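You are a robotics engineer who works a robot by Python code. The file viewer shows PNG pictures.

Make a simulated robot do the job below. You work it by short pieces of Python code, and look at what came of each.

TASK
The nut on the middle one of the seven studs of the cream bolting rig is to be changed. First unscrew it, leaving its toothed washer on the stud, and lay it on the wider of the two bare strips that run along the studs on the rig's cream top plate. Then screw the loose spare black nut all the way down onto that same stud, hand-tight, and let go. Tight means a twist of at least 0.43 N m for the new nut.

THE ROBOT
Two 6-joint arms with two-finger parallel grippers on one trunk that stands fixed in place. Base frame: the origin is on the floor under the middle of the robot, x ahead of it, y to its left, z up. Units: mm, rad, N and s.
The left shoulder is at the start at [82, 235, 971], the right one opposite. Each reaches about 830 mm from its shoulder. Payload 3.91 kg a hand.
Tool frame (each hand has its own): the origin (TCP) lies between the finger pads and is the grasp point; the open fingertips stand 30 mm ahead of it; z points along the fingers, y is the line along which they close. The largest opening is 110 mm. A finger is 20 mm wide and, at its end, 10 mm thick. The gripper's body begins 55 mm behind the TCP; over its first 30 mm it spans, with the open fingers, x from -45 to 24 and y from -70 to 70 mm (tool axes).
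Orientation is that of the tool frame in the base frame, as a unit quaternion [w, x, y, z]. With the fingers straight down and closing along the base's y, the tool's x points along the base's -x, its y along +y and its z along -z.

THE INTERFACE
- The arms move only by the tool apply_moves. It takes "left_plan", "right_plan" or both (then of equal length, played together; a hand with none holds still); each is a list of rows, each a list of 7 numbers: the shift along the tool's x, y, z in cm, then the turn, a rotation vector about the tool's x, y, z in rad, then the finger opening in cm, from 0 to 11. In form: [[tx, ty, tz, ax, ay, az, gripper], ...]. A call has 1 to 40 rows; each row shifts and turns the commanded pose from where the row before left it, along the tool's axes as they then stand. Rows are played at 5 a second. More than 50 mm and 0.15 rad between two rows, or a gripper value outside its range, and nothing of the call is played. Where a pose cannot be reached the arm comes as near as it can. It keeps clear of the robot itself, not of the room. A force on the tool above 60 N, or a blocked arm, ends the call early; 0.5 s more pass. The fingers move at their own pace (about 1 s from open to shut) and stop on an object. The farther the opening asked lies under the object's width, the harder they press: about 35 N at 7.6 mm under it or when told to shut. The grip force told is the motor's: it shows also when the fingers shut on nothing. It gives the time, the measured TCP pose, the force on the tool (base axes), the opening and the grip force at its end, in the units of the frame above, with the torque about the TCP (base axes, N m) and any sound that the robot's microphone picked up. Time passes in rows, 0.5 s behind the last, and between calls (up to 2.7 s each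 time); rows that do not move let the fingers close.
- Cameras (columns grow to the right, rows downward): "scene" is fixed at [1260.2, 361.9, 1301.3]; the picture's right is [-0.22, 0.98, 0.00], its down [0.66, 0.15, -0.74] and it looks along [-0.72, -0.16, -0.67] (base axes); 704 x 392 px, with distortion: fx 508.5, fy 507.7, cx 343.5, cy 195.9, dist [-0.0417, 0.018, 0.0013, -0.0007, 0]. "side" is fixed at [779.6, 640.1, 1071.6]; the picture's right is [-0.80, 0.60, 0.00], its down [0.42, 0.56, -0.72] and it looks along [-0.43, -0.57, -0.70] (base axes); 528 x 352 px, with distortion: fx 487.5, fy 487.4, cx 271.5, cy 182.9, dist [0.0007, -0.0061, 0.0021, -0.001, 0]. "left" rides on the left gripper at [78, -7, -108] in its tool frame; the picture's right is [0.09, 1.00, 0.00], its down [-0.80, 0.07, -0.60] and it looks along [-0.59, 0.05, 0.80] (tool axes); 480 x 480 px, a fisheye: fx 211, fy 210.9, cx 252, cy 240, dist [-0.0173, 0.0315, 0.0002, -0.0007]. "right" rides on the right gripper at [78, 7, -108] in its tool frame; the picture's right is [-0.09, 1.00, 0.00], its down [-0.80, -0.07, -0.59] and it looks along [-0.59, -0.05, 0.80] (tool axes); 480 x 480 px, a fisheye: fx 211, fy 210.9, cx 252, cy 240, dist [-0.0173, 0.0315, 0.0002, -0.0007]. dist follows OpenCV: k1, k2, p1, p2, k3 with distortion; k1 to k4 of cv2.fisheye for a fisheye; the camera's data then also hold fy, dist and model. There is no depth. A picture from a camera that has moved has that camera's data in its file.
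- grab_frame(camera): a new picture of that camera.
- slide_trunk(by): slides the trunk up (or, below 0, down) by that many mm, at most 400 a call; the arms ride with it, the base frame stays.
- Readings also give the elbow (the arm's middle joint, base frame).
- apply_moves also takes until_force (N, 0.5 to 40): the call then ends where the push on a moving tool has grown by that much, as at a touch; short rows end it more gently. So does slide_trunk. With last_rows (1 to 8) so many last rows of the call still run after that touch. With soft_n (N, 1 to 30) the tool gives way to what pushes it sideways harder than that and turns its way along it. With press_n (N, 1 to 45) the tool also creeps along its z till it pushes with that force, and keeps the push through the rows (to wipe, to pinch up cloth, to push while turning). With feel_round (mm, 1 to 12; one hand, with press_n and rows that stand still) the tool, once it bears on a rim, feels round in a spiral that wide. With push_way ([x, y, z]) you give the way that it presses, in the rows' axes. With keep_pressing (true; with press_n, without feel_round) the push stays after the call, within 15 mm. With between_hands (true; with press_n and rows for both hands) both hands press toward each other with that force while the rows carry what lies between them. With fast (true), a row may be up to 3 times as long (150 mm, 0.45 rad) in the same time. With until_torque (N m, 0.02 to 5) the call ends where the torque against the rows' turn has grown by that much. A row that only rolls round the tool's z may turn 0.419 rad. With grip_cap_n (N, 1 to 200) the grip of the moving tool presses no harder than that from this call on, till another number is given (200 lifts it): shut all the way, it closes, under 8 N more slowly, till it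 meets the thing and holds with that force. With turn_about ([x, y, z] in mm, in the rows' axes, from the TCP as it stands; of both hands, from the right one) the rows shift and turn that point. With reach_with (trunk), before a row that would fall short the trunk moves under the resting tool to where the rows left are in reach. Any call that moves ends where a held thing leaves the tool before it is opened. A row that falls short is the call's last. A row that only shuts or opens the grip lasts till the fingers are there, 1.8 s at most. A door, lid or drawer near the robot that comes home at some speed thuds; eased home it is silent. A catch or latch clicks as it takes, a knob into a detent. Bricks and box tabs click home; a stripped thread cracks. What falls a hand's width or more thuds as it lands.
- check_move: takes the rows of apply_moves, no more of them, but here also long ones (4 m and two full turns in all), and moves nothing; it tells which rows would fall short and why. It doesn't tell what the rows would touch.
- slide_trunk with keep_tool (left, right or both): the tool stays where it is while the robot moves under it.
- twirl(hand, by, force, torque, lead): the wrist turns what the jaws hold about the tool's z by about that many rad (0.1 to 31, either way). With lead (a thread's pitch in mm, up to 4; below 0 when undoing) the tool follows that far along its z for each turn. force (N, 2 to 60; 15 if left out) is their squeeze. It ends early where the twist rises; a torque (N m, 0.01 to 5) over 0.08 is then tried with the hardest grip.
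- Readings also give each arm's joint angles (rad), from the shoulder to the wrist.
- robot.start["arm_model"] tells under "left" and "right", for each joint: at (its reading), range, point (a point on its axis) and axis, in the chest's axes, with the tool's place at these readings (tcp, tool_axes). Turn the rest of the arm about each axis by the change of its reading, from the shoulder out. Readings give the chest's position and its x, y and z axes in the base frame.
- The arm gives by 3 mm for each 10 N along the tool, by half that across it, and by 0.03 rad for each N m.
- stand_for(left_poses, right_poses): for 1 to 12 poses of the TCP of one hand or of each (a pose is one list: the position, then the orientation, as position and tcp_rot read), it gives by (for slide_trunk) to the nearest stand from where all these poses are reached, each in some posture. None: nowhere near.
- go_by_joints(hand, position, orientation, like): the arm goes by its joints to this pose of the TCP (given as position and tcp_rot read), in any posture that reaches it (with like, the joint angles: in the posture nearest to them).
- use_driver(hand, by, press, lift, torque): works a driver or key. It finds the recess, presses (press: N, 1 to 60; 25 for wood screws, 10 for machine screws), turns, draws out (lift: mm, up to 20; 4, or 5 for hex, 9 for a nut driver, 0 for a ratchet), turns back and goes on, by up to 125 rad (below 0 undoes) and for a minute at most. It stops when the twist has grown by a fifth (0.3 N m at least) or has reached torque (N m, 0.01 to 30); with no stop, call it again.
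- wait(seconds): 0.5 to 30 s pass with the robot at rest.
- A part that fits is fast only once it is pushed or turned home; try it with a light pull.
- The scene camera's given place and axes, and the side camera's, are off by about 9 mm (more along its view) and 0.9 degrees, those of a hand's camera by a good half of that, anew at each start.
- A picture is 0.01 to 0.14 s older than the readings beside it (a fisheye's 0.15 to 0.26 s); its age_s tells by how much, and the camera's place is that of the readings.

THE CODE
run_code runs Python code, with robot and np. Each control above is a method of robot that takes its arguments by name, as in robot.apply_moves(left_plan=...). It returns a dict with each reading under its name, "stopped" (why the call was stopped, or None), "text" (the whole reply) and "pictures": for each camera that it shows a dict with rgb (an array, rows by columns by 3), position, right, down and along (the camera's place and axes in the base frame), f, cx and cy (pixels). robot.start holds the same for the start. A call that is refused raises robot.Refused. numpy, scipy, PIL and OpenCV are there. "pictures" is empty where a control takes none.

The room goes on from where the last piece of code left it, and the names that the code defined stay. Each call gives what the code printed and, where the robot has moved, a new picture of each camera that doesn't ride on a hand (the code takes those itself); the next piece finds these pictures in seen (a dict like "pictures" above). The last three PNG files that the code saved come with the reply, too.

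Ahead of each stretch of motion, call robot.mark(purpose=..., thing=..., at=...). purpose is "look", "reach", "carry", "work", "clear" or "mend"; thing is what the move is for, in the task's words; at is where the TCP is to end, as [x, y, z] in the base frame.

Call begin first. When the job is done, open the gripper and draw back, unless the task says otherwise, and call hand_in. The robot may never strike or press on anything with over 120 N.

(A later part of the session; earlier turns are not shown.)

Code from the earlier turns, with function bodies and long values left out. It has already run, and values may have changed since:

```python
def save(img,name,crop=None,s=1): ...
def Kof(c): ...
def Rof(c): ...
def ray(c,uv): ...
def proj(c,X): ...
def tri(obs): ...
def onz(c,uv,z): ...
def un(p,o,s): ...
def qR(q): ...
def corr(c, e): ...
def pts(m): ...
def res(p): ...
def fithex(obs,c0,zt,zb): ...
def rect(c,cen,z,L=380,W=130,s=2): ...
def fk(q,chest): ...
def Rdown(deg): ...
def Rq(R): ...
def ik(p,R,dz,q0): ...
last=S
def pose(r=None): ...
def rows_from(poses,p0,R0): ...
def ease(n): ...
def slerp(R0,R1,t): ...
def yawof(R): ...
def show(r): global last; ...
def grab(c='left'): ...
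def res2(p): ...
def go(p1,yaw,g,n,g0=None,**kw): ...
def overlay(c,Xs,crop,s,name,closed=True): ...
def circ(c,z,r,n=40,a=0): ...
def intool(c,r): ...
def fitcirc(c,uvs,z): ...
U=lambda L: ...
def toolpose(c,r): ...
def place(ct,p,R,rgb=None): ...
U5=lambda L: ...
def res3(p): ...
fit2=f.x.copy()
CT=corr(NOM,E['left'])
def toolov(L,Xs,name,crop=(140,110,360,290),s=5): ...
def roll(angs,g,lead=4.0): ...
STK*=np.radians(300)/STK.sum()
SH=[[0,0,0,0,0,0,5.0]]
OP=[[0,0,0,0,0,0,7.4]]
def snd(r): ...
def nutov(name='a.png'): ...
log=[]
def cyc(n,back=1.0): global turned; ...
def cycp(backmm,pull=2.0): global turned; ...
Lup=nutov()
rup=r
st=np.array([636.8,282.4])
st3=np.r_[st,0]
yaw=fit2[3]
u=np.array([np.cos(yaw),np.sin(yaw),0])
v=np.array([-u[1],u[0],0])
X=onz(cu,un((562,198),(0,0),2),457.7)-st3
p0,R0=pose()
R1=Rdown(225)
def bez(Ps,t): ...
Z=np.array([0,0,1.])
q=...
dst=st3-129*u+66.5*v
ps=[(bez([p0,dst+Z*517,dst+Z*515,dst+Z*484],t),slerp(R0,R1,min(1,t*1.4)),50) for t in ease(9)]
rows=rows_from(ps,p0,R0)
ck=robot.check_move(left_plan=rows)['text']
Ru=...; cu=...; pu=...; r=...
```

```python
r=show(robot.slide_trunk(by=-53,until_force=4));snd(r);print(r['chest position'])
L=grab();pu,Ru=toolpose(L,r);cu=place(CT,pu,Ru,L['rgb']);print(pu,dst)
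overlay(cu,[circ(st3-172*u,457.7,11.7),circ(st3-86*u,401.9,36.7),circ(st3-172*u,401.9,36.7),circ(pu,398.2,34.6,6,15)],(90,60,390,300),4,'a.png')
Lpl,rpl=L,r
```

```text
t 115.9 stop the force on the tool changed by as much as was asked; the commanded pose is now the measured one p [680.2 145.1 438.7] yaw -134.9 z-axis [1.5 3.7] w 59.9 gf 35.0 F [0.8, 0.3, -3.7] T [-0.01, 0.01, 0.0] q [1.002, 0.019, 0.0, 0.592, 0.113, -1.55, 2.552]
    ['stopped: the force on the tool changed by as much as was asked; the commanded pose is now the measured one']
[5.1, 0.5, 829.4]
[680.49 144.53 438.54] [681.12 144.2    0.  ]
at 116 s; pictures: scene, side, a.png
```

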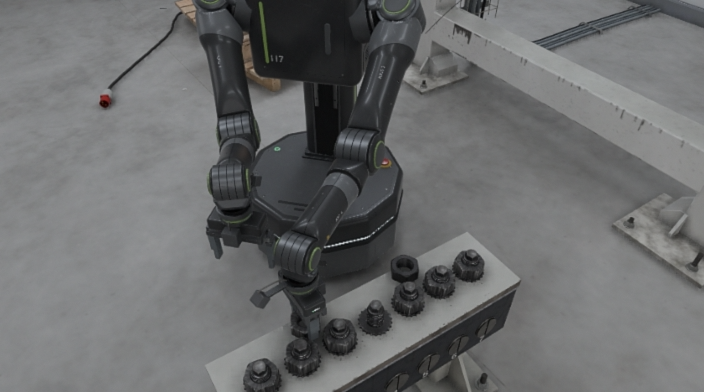

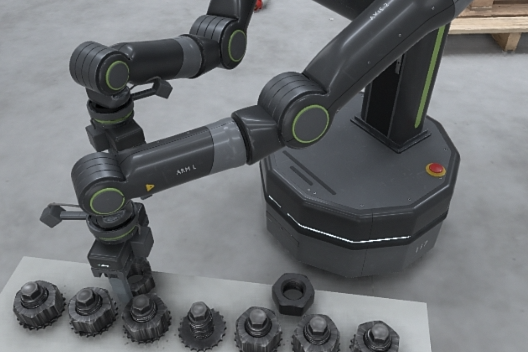

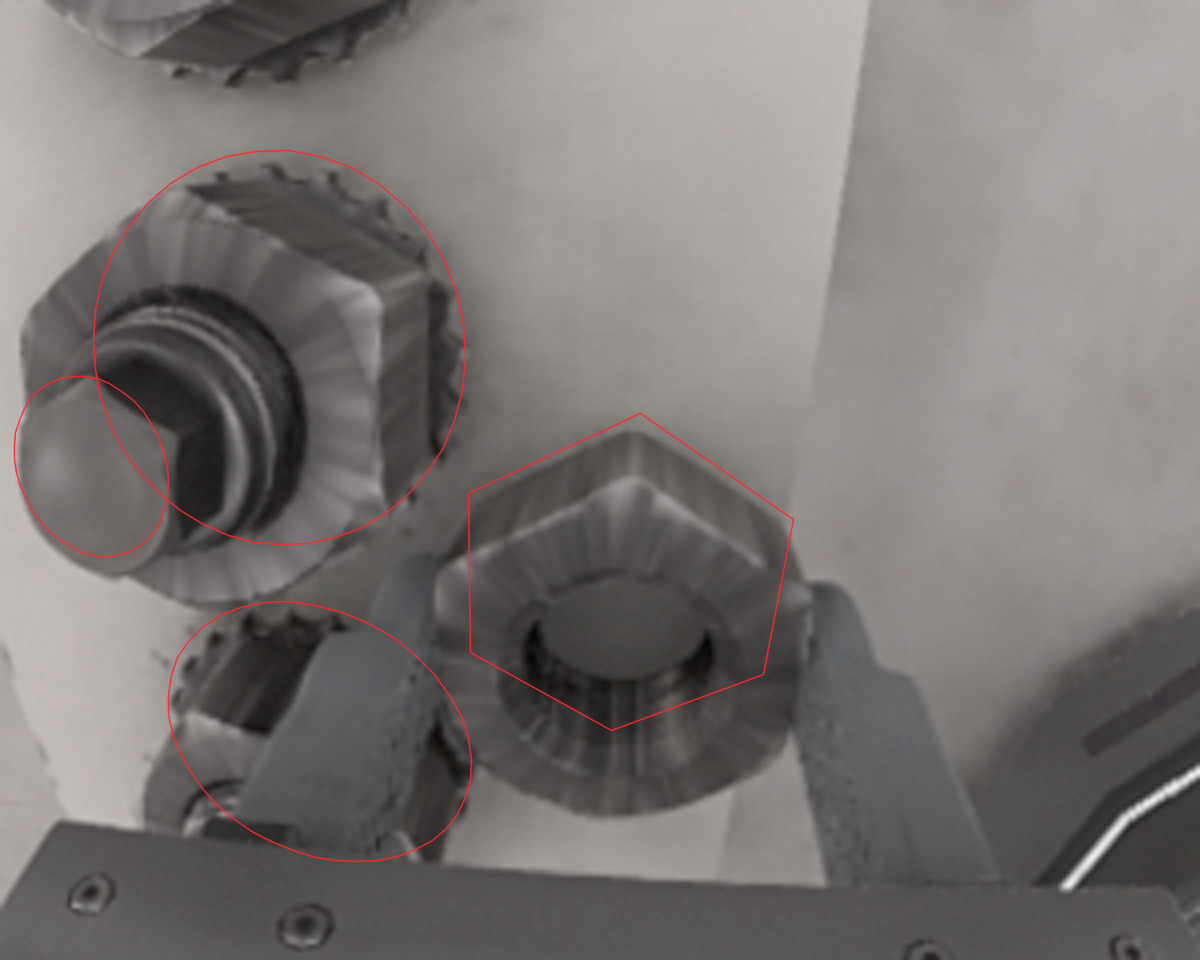

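```python
robot.mark(purpose='clear',thing='old nut on the wider bare strip',at=[680.5,144.8,493])
r=show(robot.apply_moves(left_plan=[[0,0,0,0,0,0,6.7]]));snd(r)
r=show(robot.slide_trunk(by=55));snd(r)
sp=np.array([493.5,323.0,0])
p0,R0=pose();R1=Rdown(225.3)
ps=[(bez([p0,(p0+sp+Z*490)/2,sp+Z*486,sp+Z*474],t),slerp(R0,R1,t),67+6*min(1,2*t)) for t in ease(11)]
rows=rows_from(ps,p0,R0)
for x in rows: x[6]=7.3
ck=robot.check_move(left_plan=rows)['text'];print(ck,max(np.linalg.norm(r[:3]) for r in rows))
if ck.startswith('every') and r['stopped'] is None and abs(r['left_wrist_force'][2])<2:
    robot.mark(purpose='reach',thing='spare black nut',at=[493.5,323,436])
    r=show(robot.apply_moves(left_plan=rows));snd(r)
    L=grab();pu,Ru=toolpose(L,r);cu=place(CT,pu,Ru,L['rgb']);print(pu)
    overlay(cu,[circ(st3+86*u,457.7,11.7),circ(st3+172*u,457.7,11.7),circ(st3,457.7,11.7),circ(st3+86*u,401.9,36.7),circ(st3+172*u,401.9,36.7),circ(sp,425,34.6,6,15.3),circ(sp,428,19.6)],(90,60,390,300),5,'a.png')
    Lsp,rsp=L,r
```

```text
t 116.8 stop None p [681.5 145.6 436.6] yaw -134.9 z-axis [-0.3  4.5] w 66.9 gf 0.1 F [0.2, -0.3, -0.3] T [-0.05, 0.03, 0.02] q [1.007, 0.021, 0.0, 0.576, 0.117, -1.543, 2.55]
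t 118.1 stop None p [682.1 145.6 491.9] yaw -134.9 z-axis [-0.3  4.5] w 66.9 gf 0.0 F [0.6, 0.9, -0.5] T [0.0, 0.01, 0.01] q [1.007, 0.021, 0.0, 0.567, 0.117, -1.534, 2.55]
every row is in reach 4.417322696932597
t 121.1 stop None p [493.2 323.2 473.8] yaw -134.9 z-axis [3.4 2.9] w 73.1 gf 0.1 F [0.3, -0.4, -0.7] T [0.02, -0.02, 0.01] q [0.319, 0.333, 0.0, 1.634, 0.349, -1.932, 2.461]
[493.24 322.49 474.42]
at 121 s; pictures: scene, side, a.png
```

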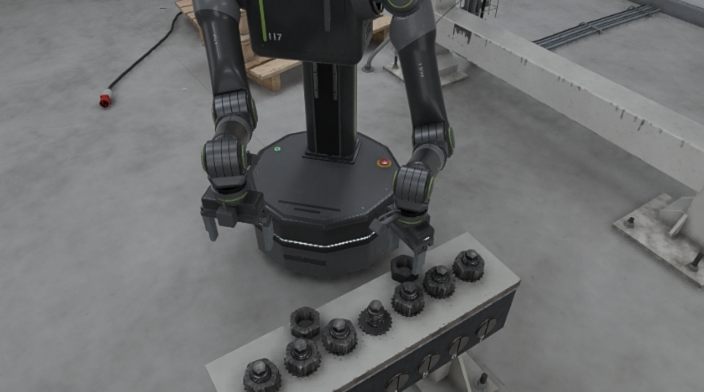

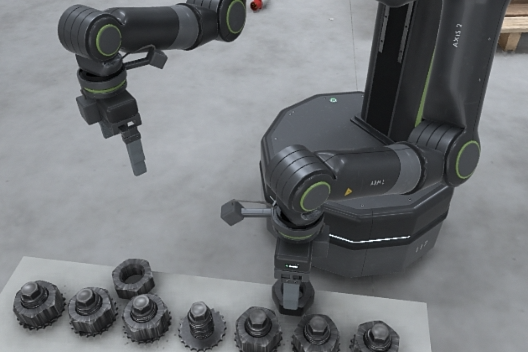

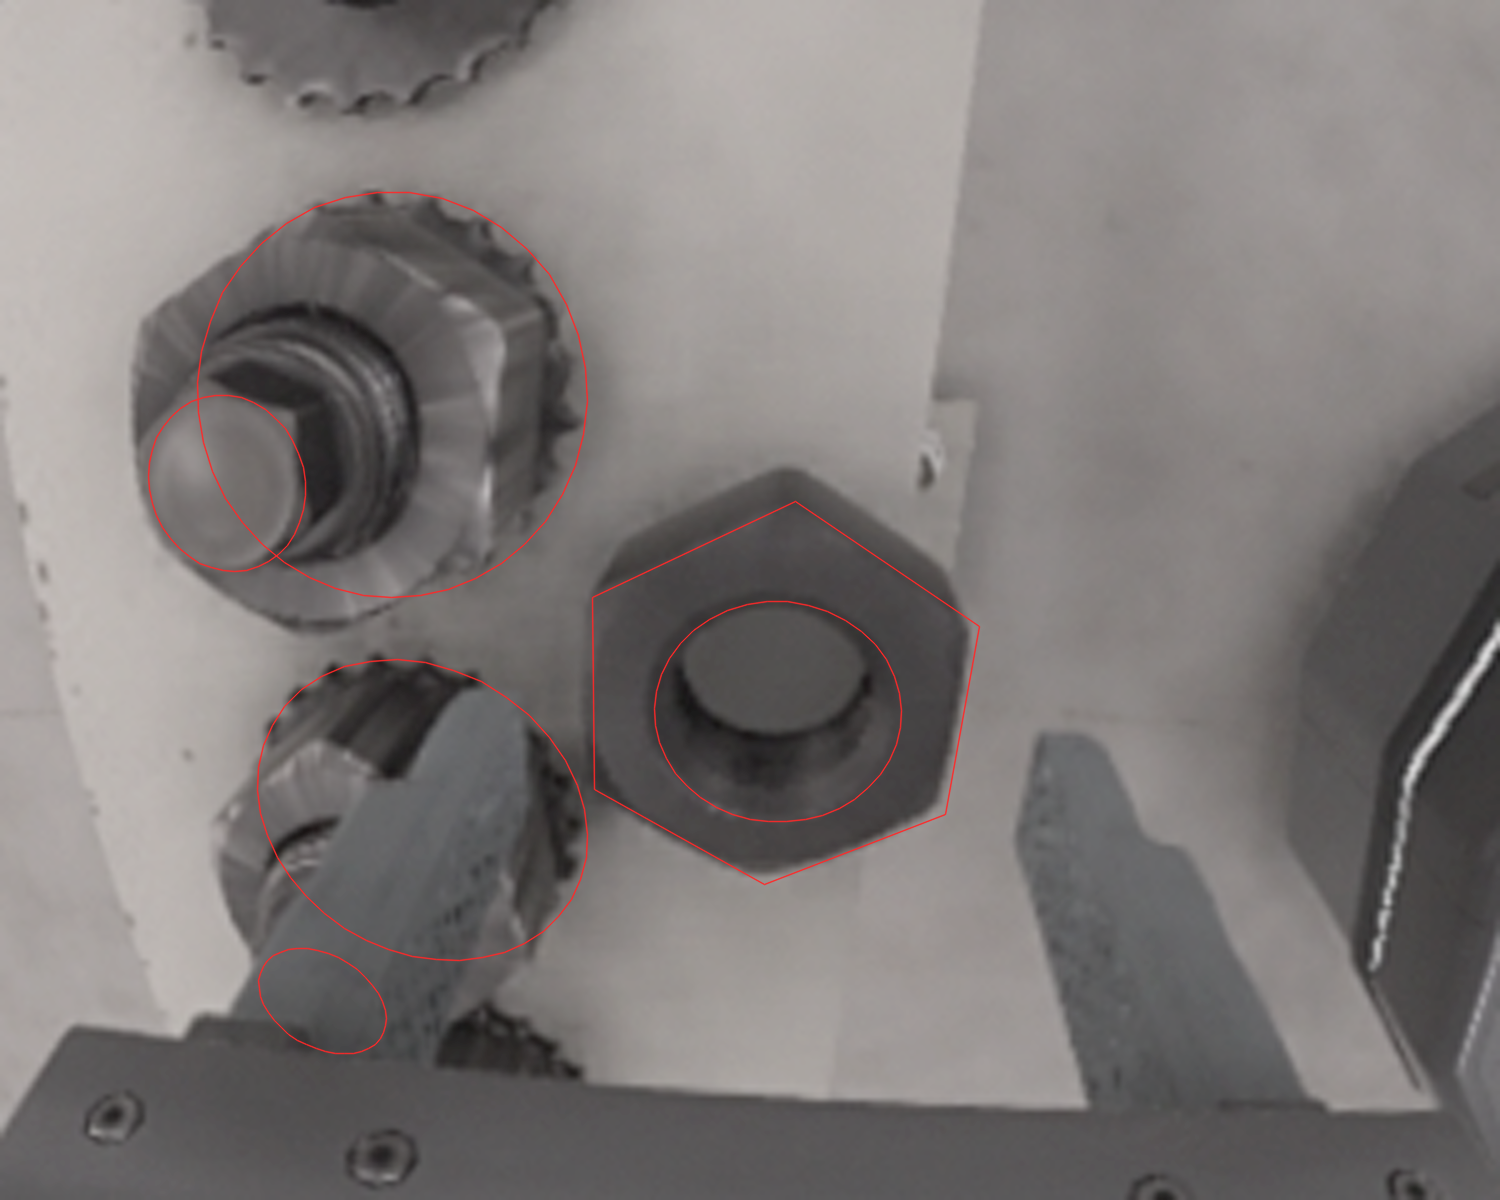

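```python
cc,_=fitcirc(cu,U5([(772,596),(645,708),(768,818),(894,708),(690,625),(860,635),(680,785),(855,790)]),428);print(cc,cc[:2]-pu[:2])
p,R=pose();tgt=np.r_[p[:2]+cc[:2]-pu[:2],437+p[2]-pu[2]]
ps=[(p+(tgt-p)*t,slerp(R,Rdown(225.3),t*.7),73) for t in ease(5)]
r=show(robot.apply_moves(left_plan=rows_from(ps,p,R)+[[0,0,0,0,0,0,7.3]]+SH));snd(r)
L=grab();toolov(L,[circ((0,0),437-428.5,19.64),circ((0,0),437-425.5,34.3,6,0)],'a.png')
Lg=L
```

```text
[494.7  323.61  19.61] [1.46 1.12]
t 123.2 stop None p [494.4 323.9 436.9] yaw -134.4 z-axis [-1.9  0.8] w 59.8 gf 34.9 F [0.5, 0.3, 0.7] T [-0.04, 0.09, 0.02] q [0.298, 0.305, 0.0, 1.536, 0.312, -1.824, 2.431]
at 123 s; pictures: scene, side, a.png
```

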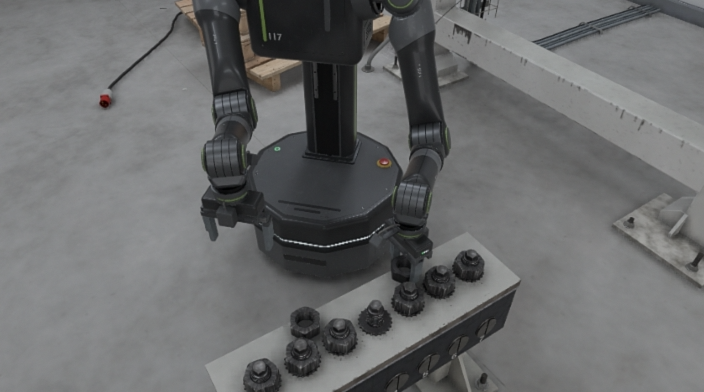

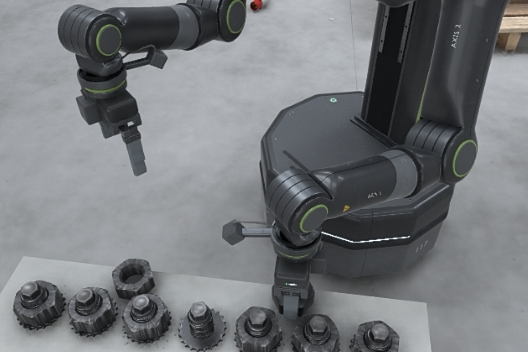

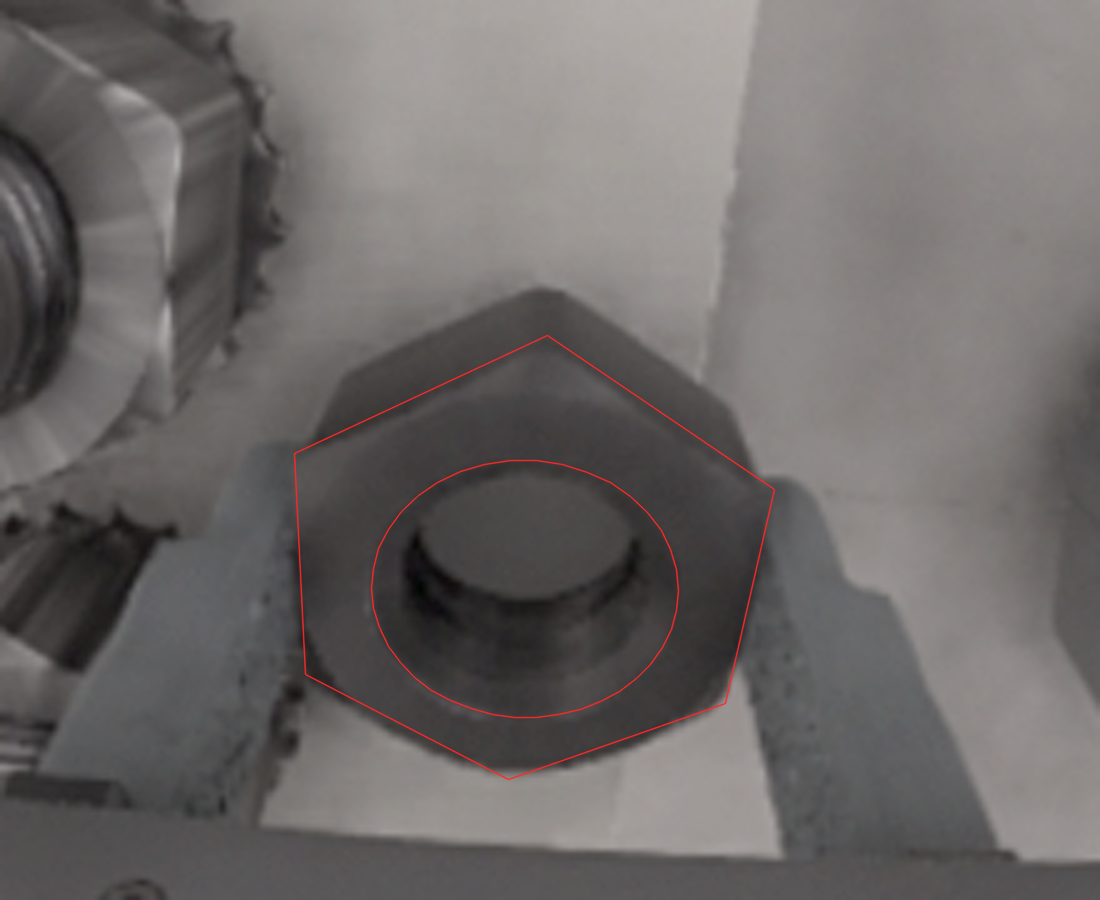

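```python
st3=np.array([636.8,282.8,0]);p0,R0=pose();R1=Rdown(237.4)
CP=[p0,p0+Z*75,st3+90*u+80*v+Z*505,st3+15*u+20*v+Z*522,st3+Z*507]
q=np.array(last['left_joint angles']);ps=[]
for t in ease(13):
    p=bez(CP,t);R=slerp(R0,R1,np.clip((t-.2)/.8,0,1));ps.append((p,R,50));q,c=ik(p,R,-85,q)
    print(p,'d5 %.0f'%np.linalg.norm((p-st3-86*u)[:2]),'d4 %.0f'%np.linalg.norm((p-st3)[:2]),'bottom %.0f'%(p[2]-40),q[5].round(2))
rows=rows_from(ps,p0,R0)
ck=robot.check_move(left_plan=rows)['text'];print(ck,max(np.linalg.norm(r[:3]) for r in rows))
ok=all((np.linalg.norm((p-st3-k*u)[:2])>70 or p[2]-40>462) for p,_,_ in ps for k in (0,86,172));print(ok)
if ck.startswith('every') and ok:
    robot.mark(purpose='carry',thing='spare black nut to the middle stud',at=[636.8,282.8,481])
    r=show(robot.apply_moves(left_plan=rows));snd(r)
    L=grab();pu,Ru=toolpose(L,r);cu=place(CT,pu,Ru,L['rgb']);print(pu)
    overlay(cu,[circ(st3-86*u,457.7,11.7),circ(st3,457.7,11.7),circ(st3,401.9,36.7),circ(st3-86*u,433.9,19.6)],(160,60,350,270),5,'a.png')
    pu0,Ru0=toolpose(Lup,rup);cu0=place(CT,pu0,Ru0,Lup['rgb']);print(pu0)
    overlay(cu0,[circ(st3-86*u,457.7,11.7),circ(st3,457.7,11.7),circ(st3,401.9,36.7),circ(st3-86*u,433.9,19.6)],(160,60,350,270),5,'b.png')
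```

```text
[494.44 323.84 441.81] d5 84 d4 148 bottom 402 -1.84
[494.99 323.13 454.13] d5 83 d4 147 bottom 414 -1.87
[497.27 320.7  469.47] d5 82 d4 145 bottom 429 -1.92
[503.03 315.94 484.03] d5 78 d4 138 bottom 444 -1.96
[513.93 309.1  495.68] d5 71 d4 126 bottom 456 -1.98
[530.68 301.23 503.89] d5 62 d4 108 bottom 464 -1.99
[552.36 293.76 509.13] d5 55 d4 85 bottom 469 -1.97
[576.31 287.87 512.01] d5 56 d4 61 bottom 472 -1.94
[598.95 284.16 512.91] d5 64 d4 38 bottom 473 -1.89
[617.02 282.49 512.1 ] d5 74 d4 20 bottom 472 -1.84
[628.92 282.24 510.1 ] d5 81 d4 8 bottom 470 -1.8
[635.02 282.58 507.96] d5 85 d4 2 bottom 468 -1.78
[636.8 282.8 507. ] d5 86 d4 0 bottom 467 -1.77
every row is in reach 2.4836311605199155
True
t 126.2 stop None p [638.1 282.7 505.9] yaw -122.9 z-axis [ 3.8 -1.1] w 59.8 gf 35.4 F [0.5, -0.3, -3.9] T [-0.02, 0.0, -0.01] q [0.754, 0.248, 0.0, 1.042, 0.255, -1.777, 2.623]
[637.73 281.67 506.83]
[637.15 281.89 517.29]
at 126 s; pictures: scene, side, a.png, b.png
```

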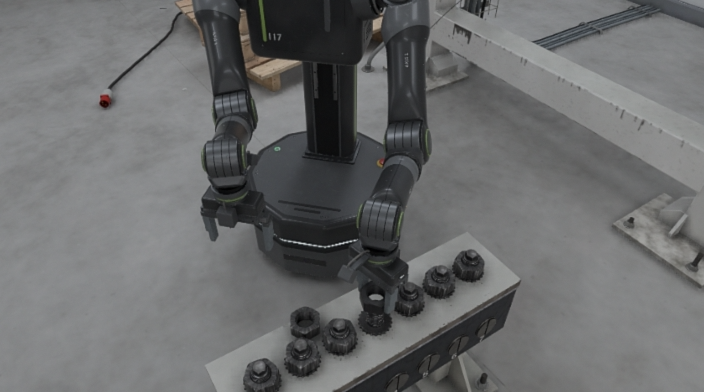

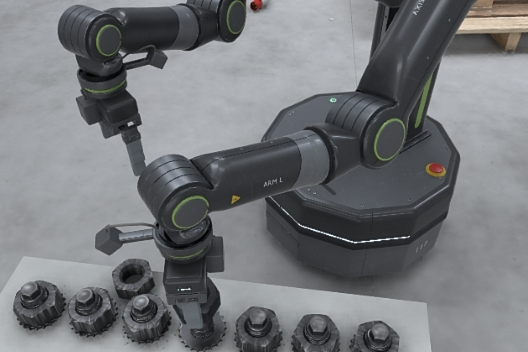

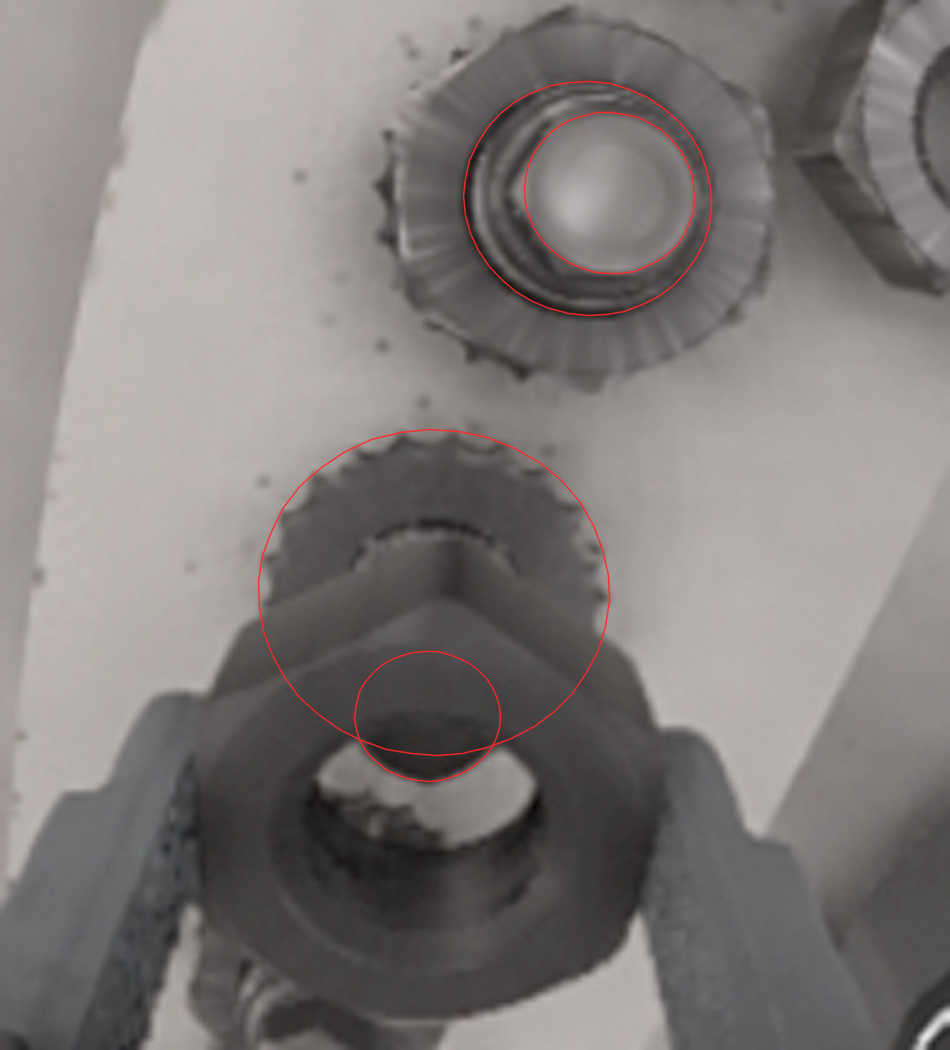

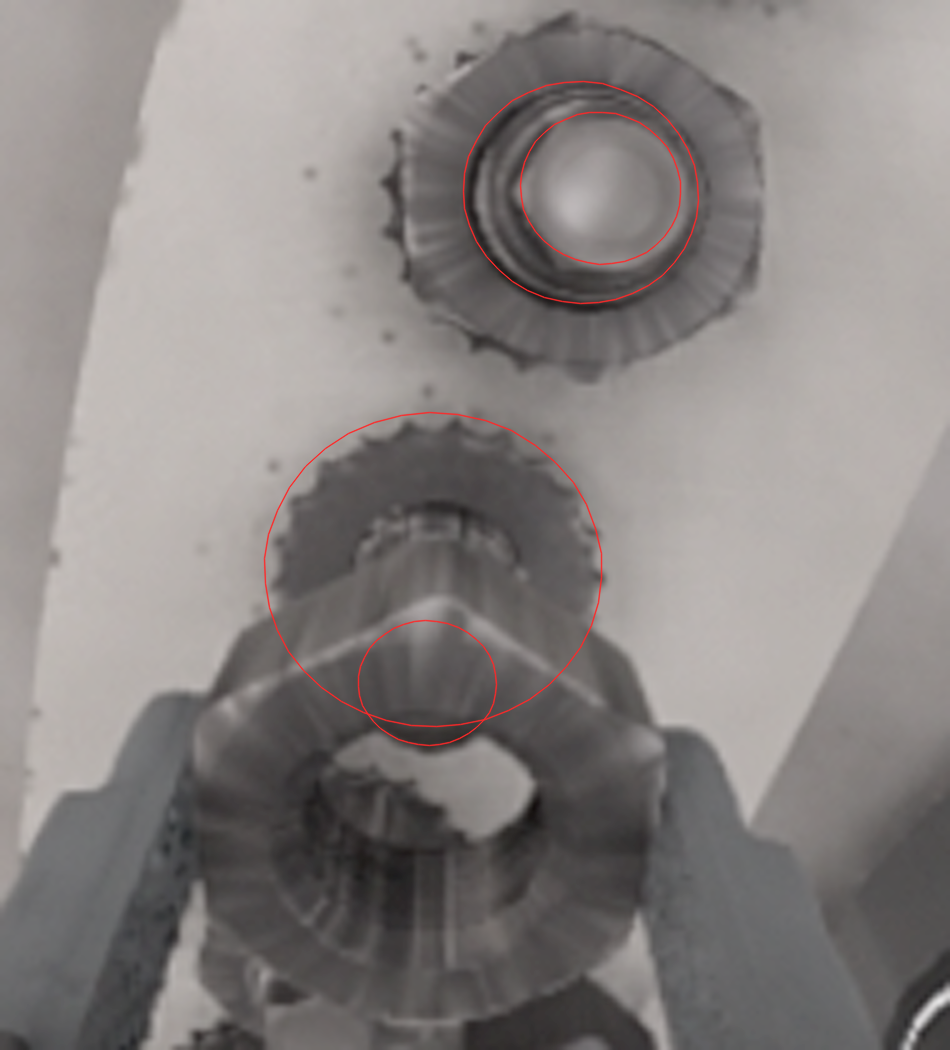

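```python
p,R=pose();d=np.array([-.5,.7,0])
ps=[(p+d*min(1,k/10)-Z*k,R,50) for k in (5,10,15,19,22,24,26,28,30,32)]
r=show(robot.apply_moves(left_plan=rows_from(ps,p,R),until_force=7));snd(r)
L=grab();pu,Ru=toolpose(L,r);print(pu)
toolov(L,[circ((0,0),437-428.5,19.64),circ((0,0),437-425.5,34.3,6,0),circ((0,0),pu[2]-457.7,11.7),circ((0,0),pu[2]-401.9,36.7)],'a.png')
```

```text
t 128.6 stop stopped in row 10 (left hand): the force on the tool changed by as much as was asked; the commanded pose now lies on the row's line, as far along as the tool got p [636.1 282.9 481.7] yaw -123.0 z-axis [ 1.9 -0.6] w 59.8 gf 35.3 F [1.0, 0.0, -1.2] T [-0.03, 0.07, -0.02] q [0.742, 0.239, 0.0, 0.983, 0.246, -1.709, 2.611]
    ["stopped in row 10 (left hand): the force on the tool changed by as much as was asked; the commanded pose now lies on the row's line, as far along as the tool got"]
[636.05 281.39 482.95]
at 129 s; pictures: scene, side, a.png
```

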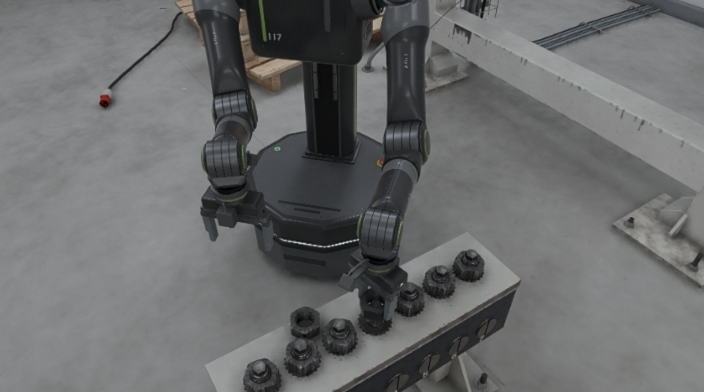

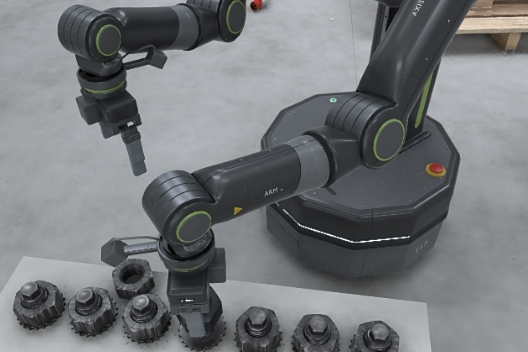

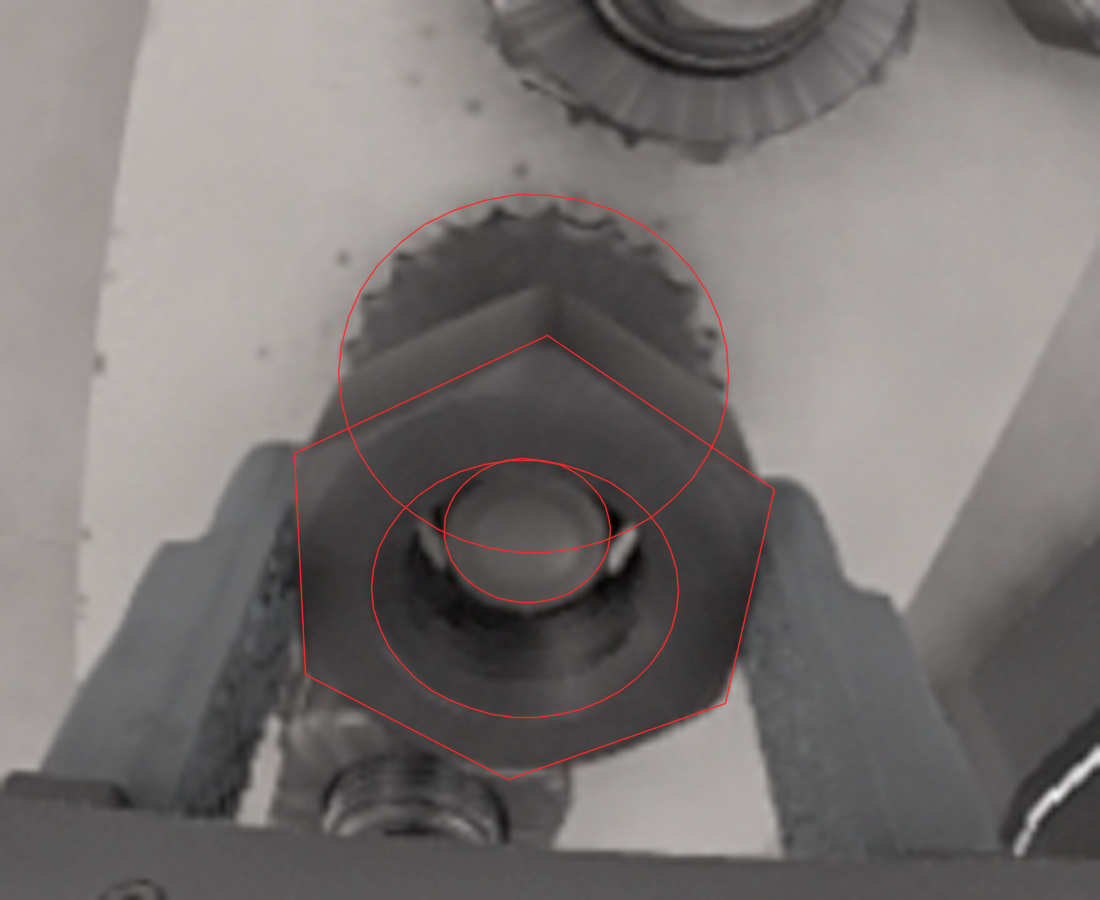

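```python
robot.mark(purpose='work',thing='spare black nut (screw down on the middle stud)',at=[636.8,282.8,441])
rows=roll(STK,50)
for k in (0,1): rows[k][2]+=.075
r=show(robot.apply_moves(left_plan=rows,until_torque=0.5));snd(r)
on=300
def nutov2(name='a.png'):
    L=grab();pu,Ru=toolpose(L,last);print(pu)
    toolov(L,[circ((0,0),437-428.5,19.64),circ((0,0),437-425.5,34.3,6,0),circ((0,0),pu[2]-457.7,11.7)],name);return L
L=nutov2()
```

```text
t 132.0 stop None p [637.7 283.  480.4] yaw -62.9 z-axis [-1.9 -0.5] w 59.8 gf 35.0 F [-4.9, -1.8, 2.4] T [0.02, -0.08, 0.08] q [0.745, 0.237, 0.0, 0.962, 0.241, -1.696, -2.63]
[636.99 282.8  479.77]
at 132 s; pictures: scene, side, a.png
```

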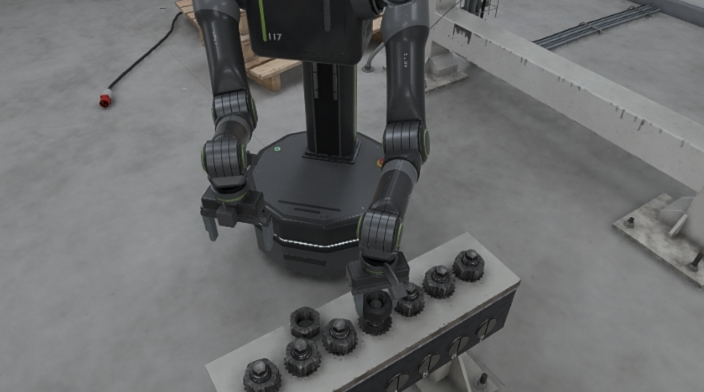

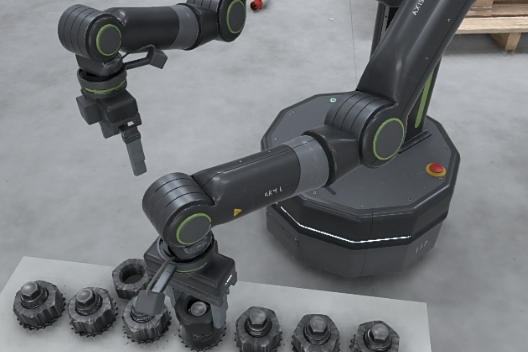

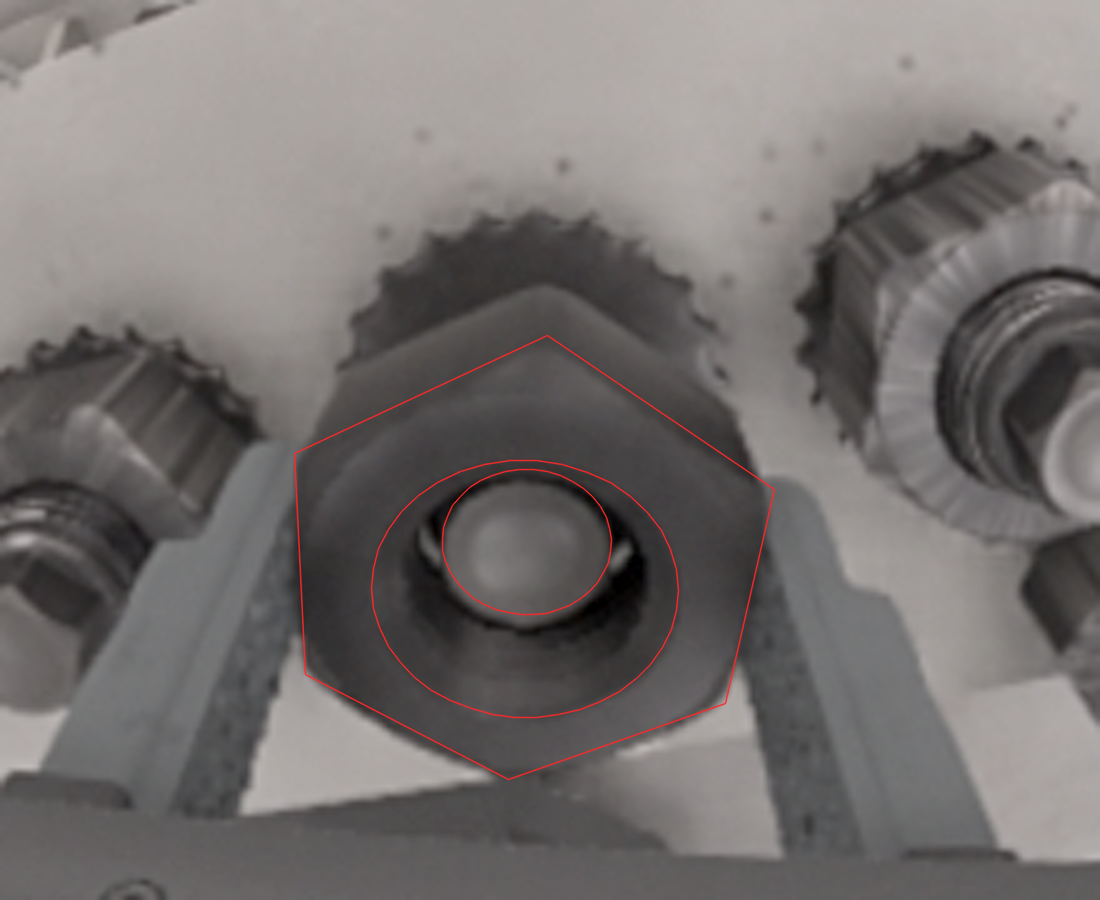

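```python
STK2=np.array([.14]+[.408]*12+[.2]);STK2*=np.radians(300)/STK2.sum()
def backrows(up=0,dxy=(0,0)):
    rows=roll(-STK2,74,up*1.2);p,R=pose();d=R.T@np.r_[dxy,0]/10
    rows[0][0]+=float(d[0]);rows[0][1]+=float(d[1]);return OP+rows
def cycon(n,up0=0,dxy=(0,0)):
    global on
    for i in range(n):
        r=show(robot.apply_moves(left_plan=backrows(up0 if i==0 else 0,dxy if i==0 else (0,0))+SH+roll(STK,50)));snd(r);on+=300;log.append((on,r))
        F=np.array(r['left_wrist_force']);T=r['left_wrist_torque']
        if r['stopped'] or abs(F[2])>7 or np.hypot(*F[:2])>10 or abs(r['left_width']-59.7)>1 or abs(T[2])>.25: print('break');break
cycon(4,0.7,(-.4,-.2))
L=nutov2();print(on,482.5-on/90)
```

```text
t 141.1 stop None p [635.9 283.1 474.7] yaw -62.6 z-axis [0. 0.] w 59.8 gf 34.9 F [-1.0, 2.8, -0.3] T [-0.02, -0.12, 0.09] q [0.742, 0.234, 0.0, 0.953, 0.239, -1.684, -2.625]
t 148.6 stop None p [635.5 281.7 471.4] yaw -62.5 z-axis [ 2.4 -1.5] w 59.8 gf 35.1 F [-1.1, 2.2, 0.6] T [-0.01, -0.02, 0.12] q [0.74, 0.232, 0.0, 0.944, 0.237, -1.67, -2.623]
t 156.2 stop None p [636.  284.1 466.3] yaw -62.6 z-axis [ 2.4 -1.5] w 59.6 gf 34.9 F [-1.8, 2.0, -0.5] T [0.03, -0.27, 0.03] q [0.74, 0.23, 0.0, 0.929, 0.236, -1.656, -2.628]
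t 163.8 stop None p [636.6 282.8 463.8] yaw -62.3 z-axis [3.9 1. ] w 59.8 gf 34.9 F [0.4, 0.0, 2.8] T [0.06, 0.11, 0.06] q [0.74, 0.23, 0.0, 0.92, 0.236, -1.648, -2.625]
[636.61 282.16 464.19]
1500 465.8333333333333
at 164 s; pictures: scene, side, a.png
```

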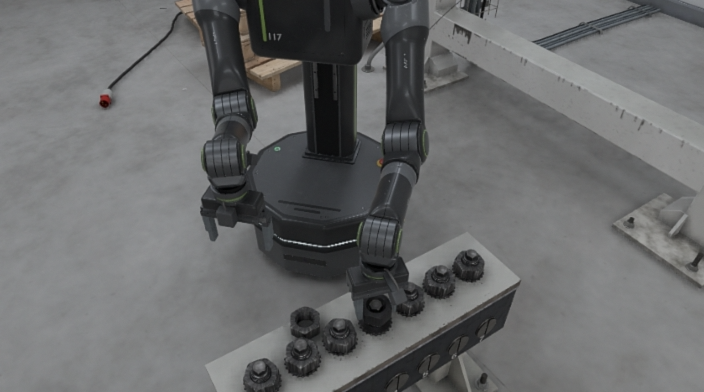

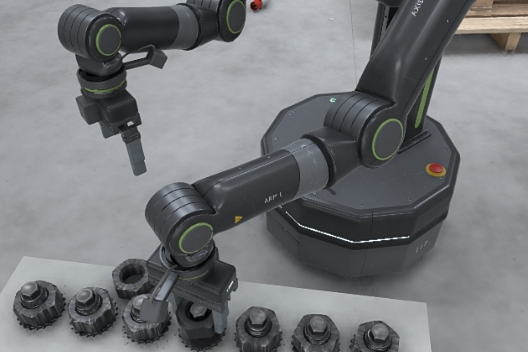

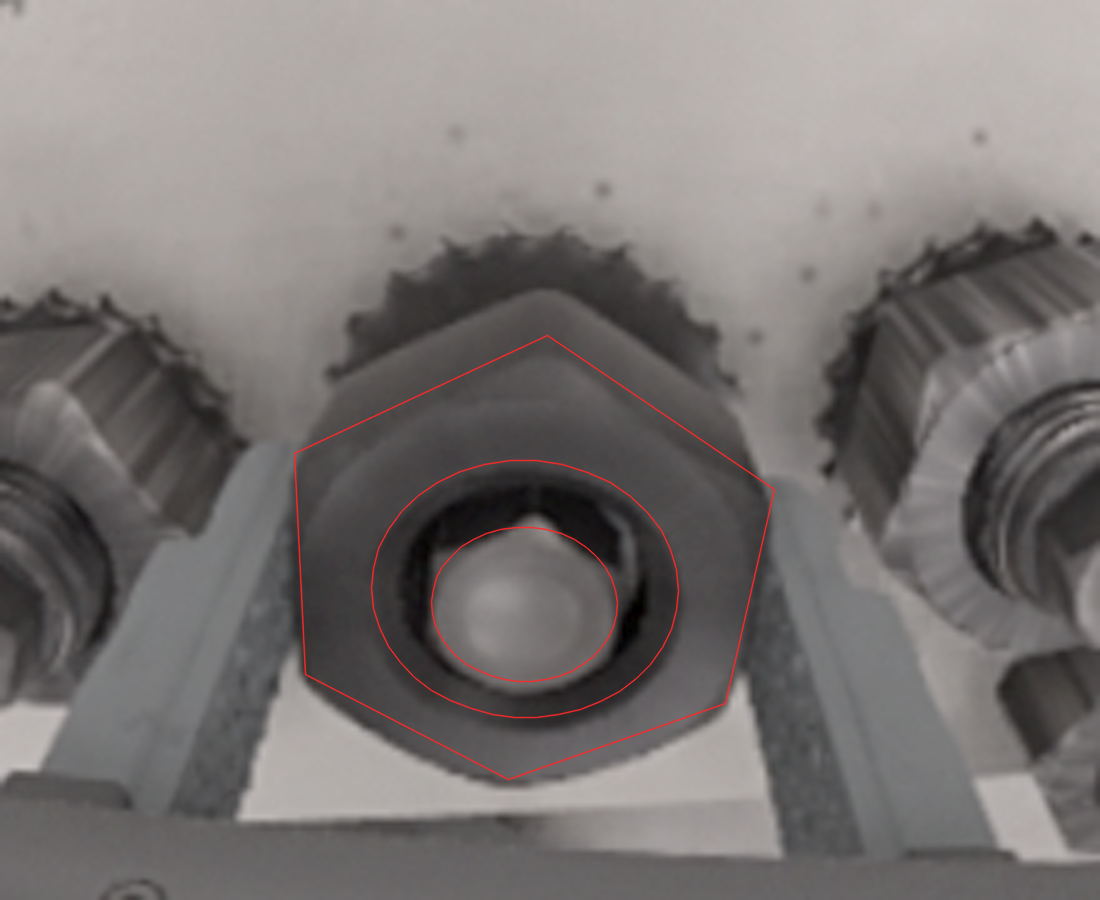

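```python
for i in range(6):
    cycon(1,0.6)
    r=last;F=np.array(r['left_wrist_force']);T=r['left_wrist_torque']
    if r['stopped'] or abs(F[2])>7 or np.hypot(*F[:2])>8 or abs(r['left_width']-59.7)>1 or abs(T[2])>.25: break
L=nutov2();print(on,482.5-on/90)
```

```text
t 171.7 stop None p [637.3 283.9 458.6] yaw -62.7 z-axis [ 0.5 -1.9] w 60.1 gf 35.4 F [-3.7, -2.6, 1.1] T [0.05, -0.18, 0.08] q [0.742, 0.229, 0.0, 0.901, 0.234, -1.632, -2.634]
t 179.5 stop None p [637.7 282.9 456.2] yaw -62.3 z-axis [3.9 1. ] w 60.1 gf 35.2 F [3.5, 2.2, 0.4] T [0.05, 0.28, 0.09] q [0.742, 0.227, 0.0, 0.89, 0.232, -1.618, -2.63]
t 187.2 stop None p [636.3 282.6 451.4] yaw -62.5 z-axis [0. 0.] w 60.1 gf 34.5 F [-5.4, -0.4, 0.8] T [-0.22, -0.32, 0.06] q [0.742, 0.225, 0.0, 0.873, 0.23, -1.604, -2.634]
t 195.3 stop None p [636.7 283.1 449.5] yaw -62.5 z-axis [1.9 0.5] w 60.1 gf 35.1 F [-1.1, 0.6, 4.1] T [0.15, 0.01, 0.06] q [0.742, 0.223, 0.0, 0.864, 0.229, -1.593, -2.635]
t 202.9 stop None p [636.8 284.1 441.9] yaw -62.1 z-axis [0. 0.] w 60.1 gf 34.9 F [-3.1, 0.9, 1.0] T [-0.1, -0.26, 0.08] q [0.745, 0.222, 0.0, 0.843, 0.227, -1.578, -2.634]
t 211.0 stop None p [637.4 283.3 440.2] yaw -62.6 z-axis [ 2.4 -1.5] w 60.1 gf 34.8 F [4.5, -0.1, 0.1] T [-0.04, 0.29, 0.01] q [0.742, 0.22, 0.0, 0.841, 0.227, -1.569, -2.639]
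[636.76 282.44 440.91]
3300 445.8333333333333
at 211 s; pictures: scene, side, a.png
```

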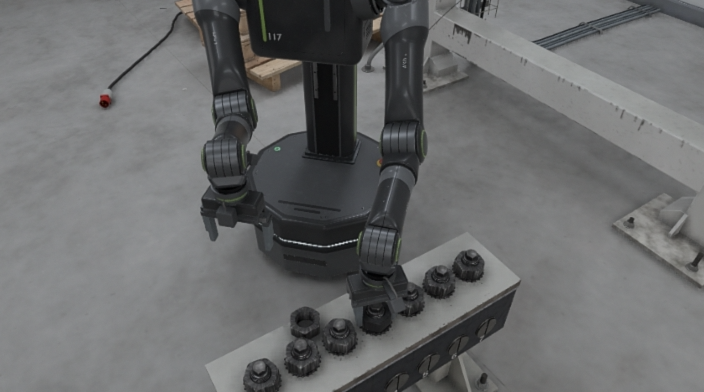

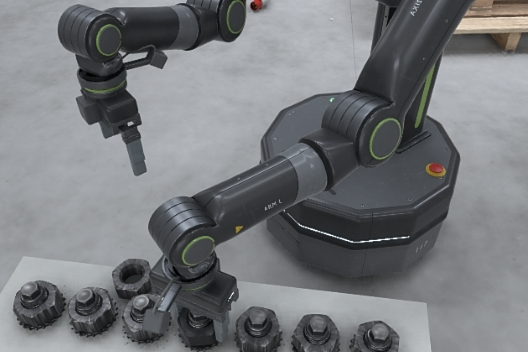

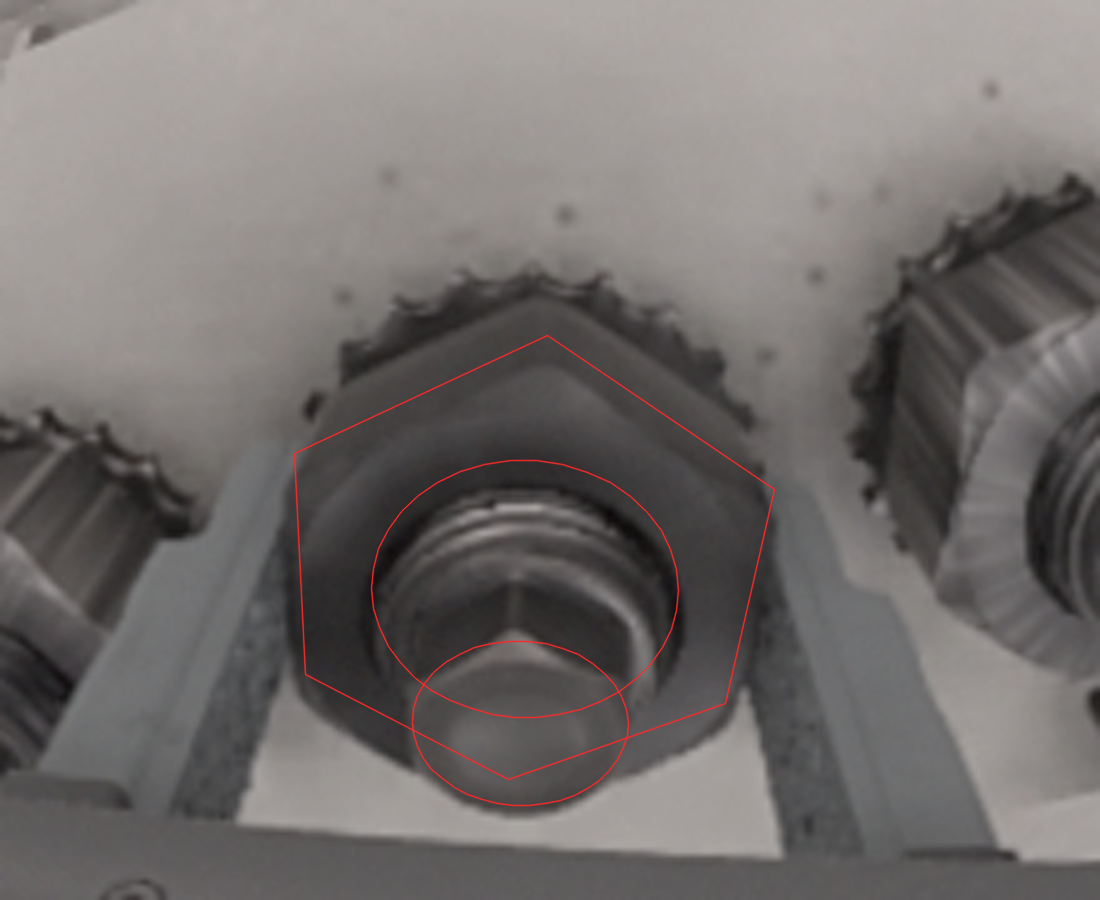

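```python
r=show(robot.apply_moves(left_plan=backrows(3.5)+SH));snd(r)
if r['stopped'] is None and abs(r['left_width']-59.8)<1:
    q7=r['left_joint angles'][6]
    angs=[.2,.38,.38,.33,.25,.18,.12]+[.07]*33
    r=show(robot.apply_moves(left_plan=roll(angs,50),until_torque=0.35));snd(r)
    print('turned',np.degrees(q7-r['left_joint angles'][6]))
L=nutov2()
```

```text
t 215.6 stop None p [636.  283.6 443.5] yaw -122.2 z-axis [ 0.3 -6.3] w 59.8 gf 34.6 F [-1.2, -0.6, 1.3] T [-0.03, -0.08, -0.05] q [0.738, 0.225, 0.0, 0.855, 0.237, -1.581, 2.602]
t 224.0 stop None p [636.1 282.6 440.6] yaw -0.2 z-axis [0. 0.] w 59.8 gf 34.8 F [2.7, -2.8, 0.4] T [-0.11, -0.02, 0.04] q [0.738, 0.22, 0.0, 0.848, 0.229, -1.573, -1.548]
turned 237.77748497929167
[636.   281.86 441.22]
at 224 s; pictures: scene, side, a.png
```

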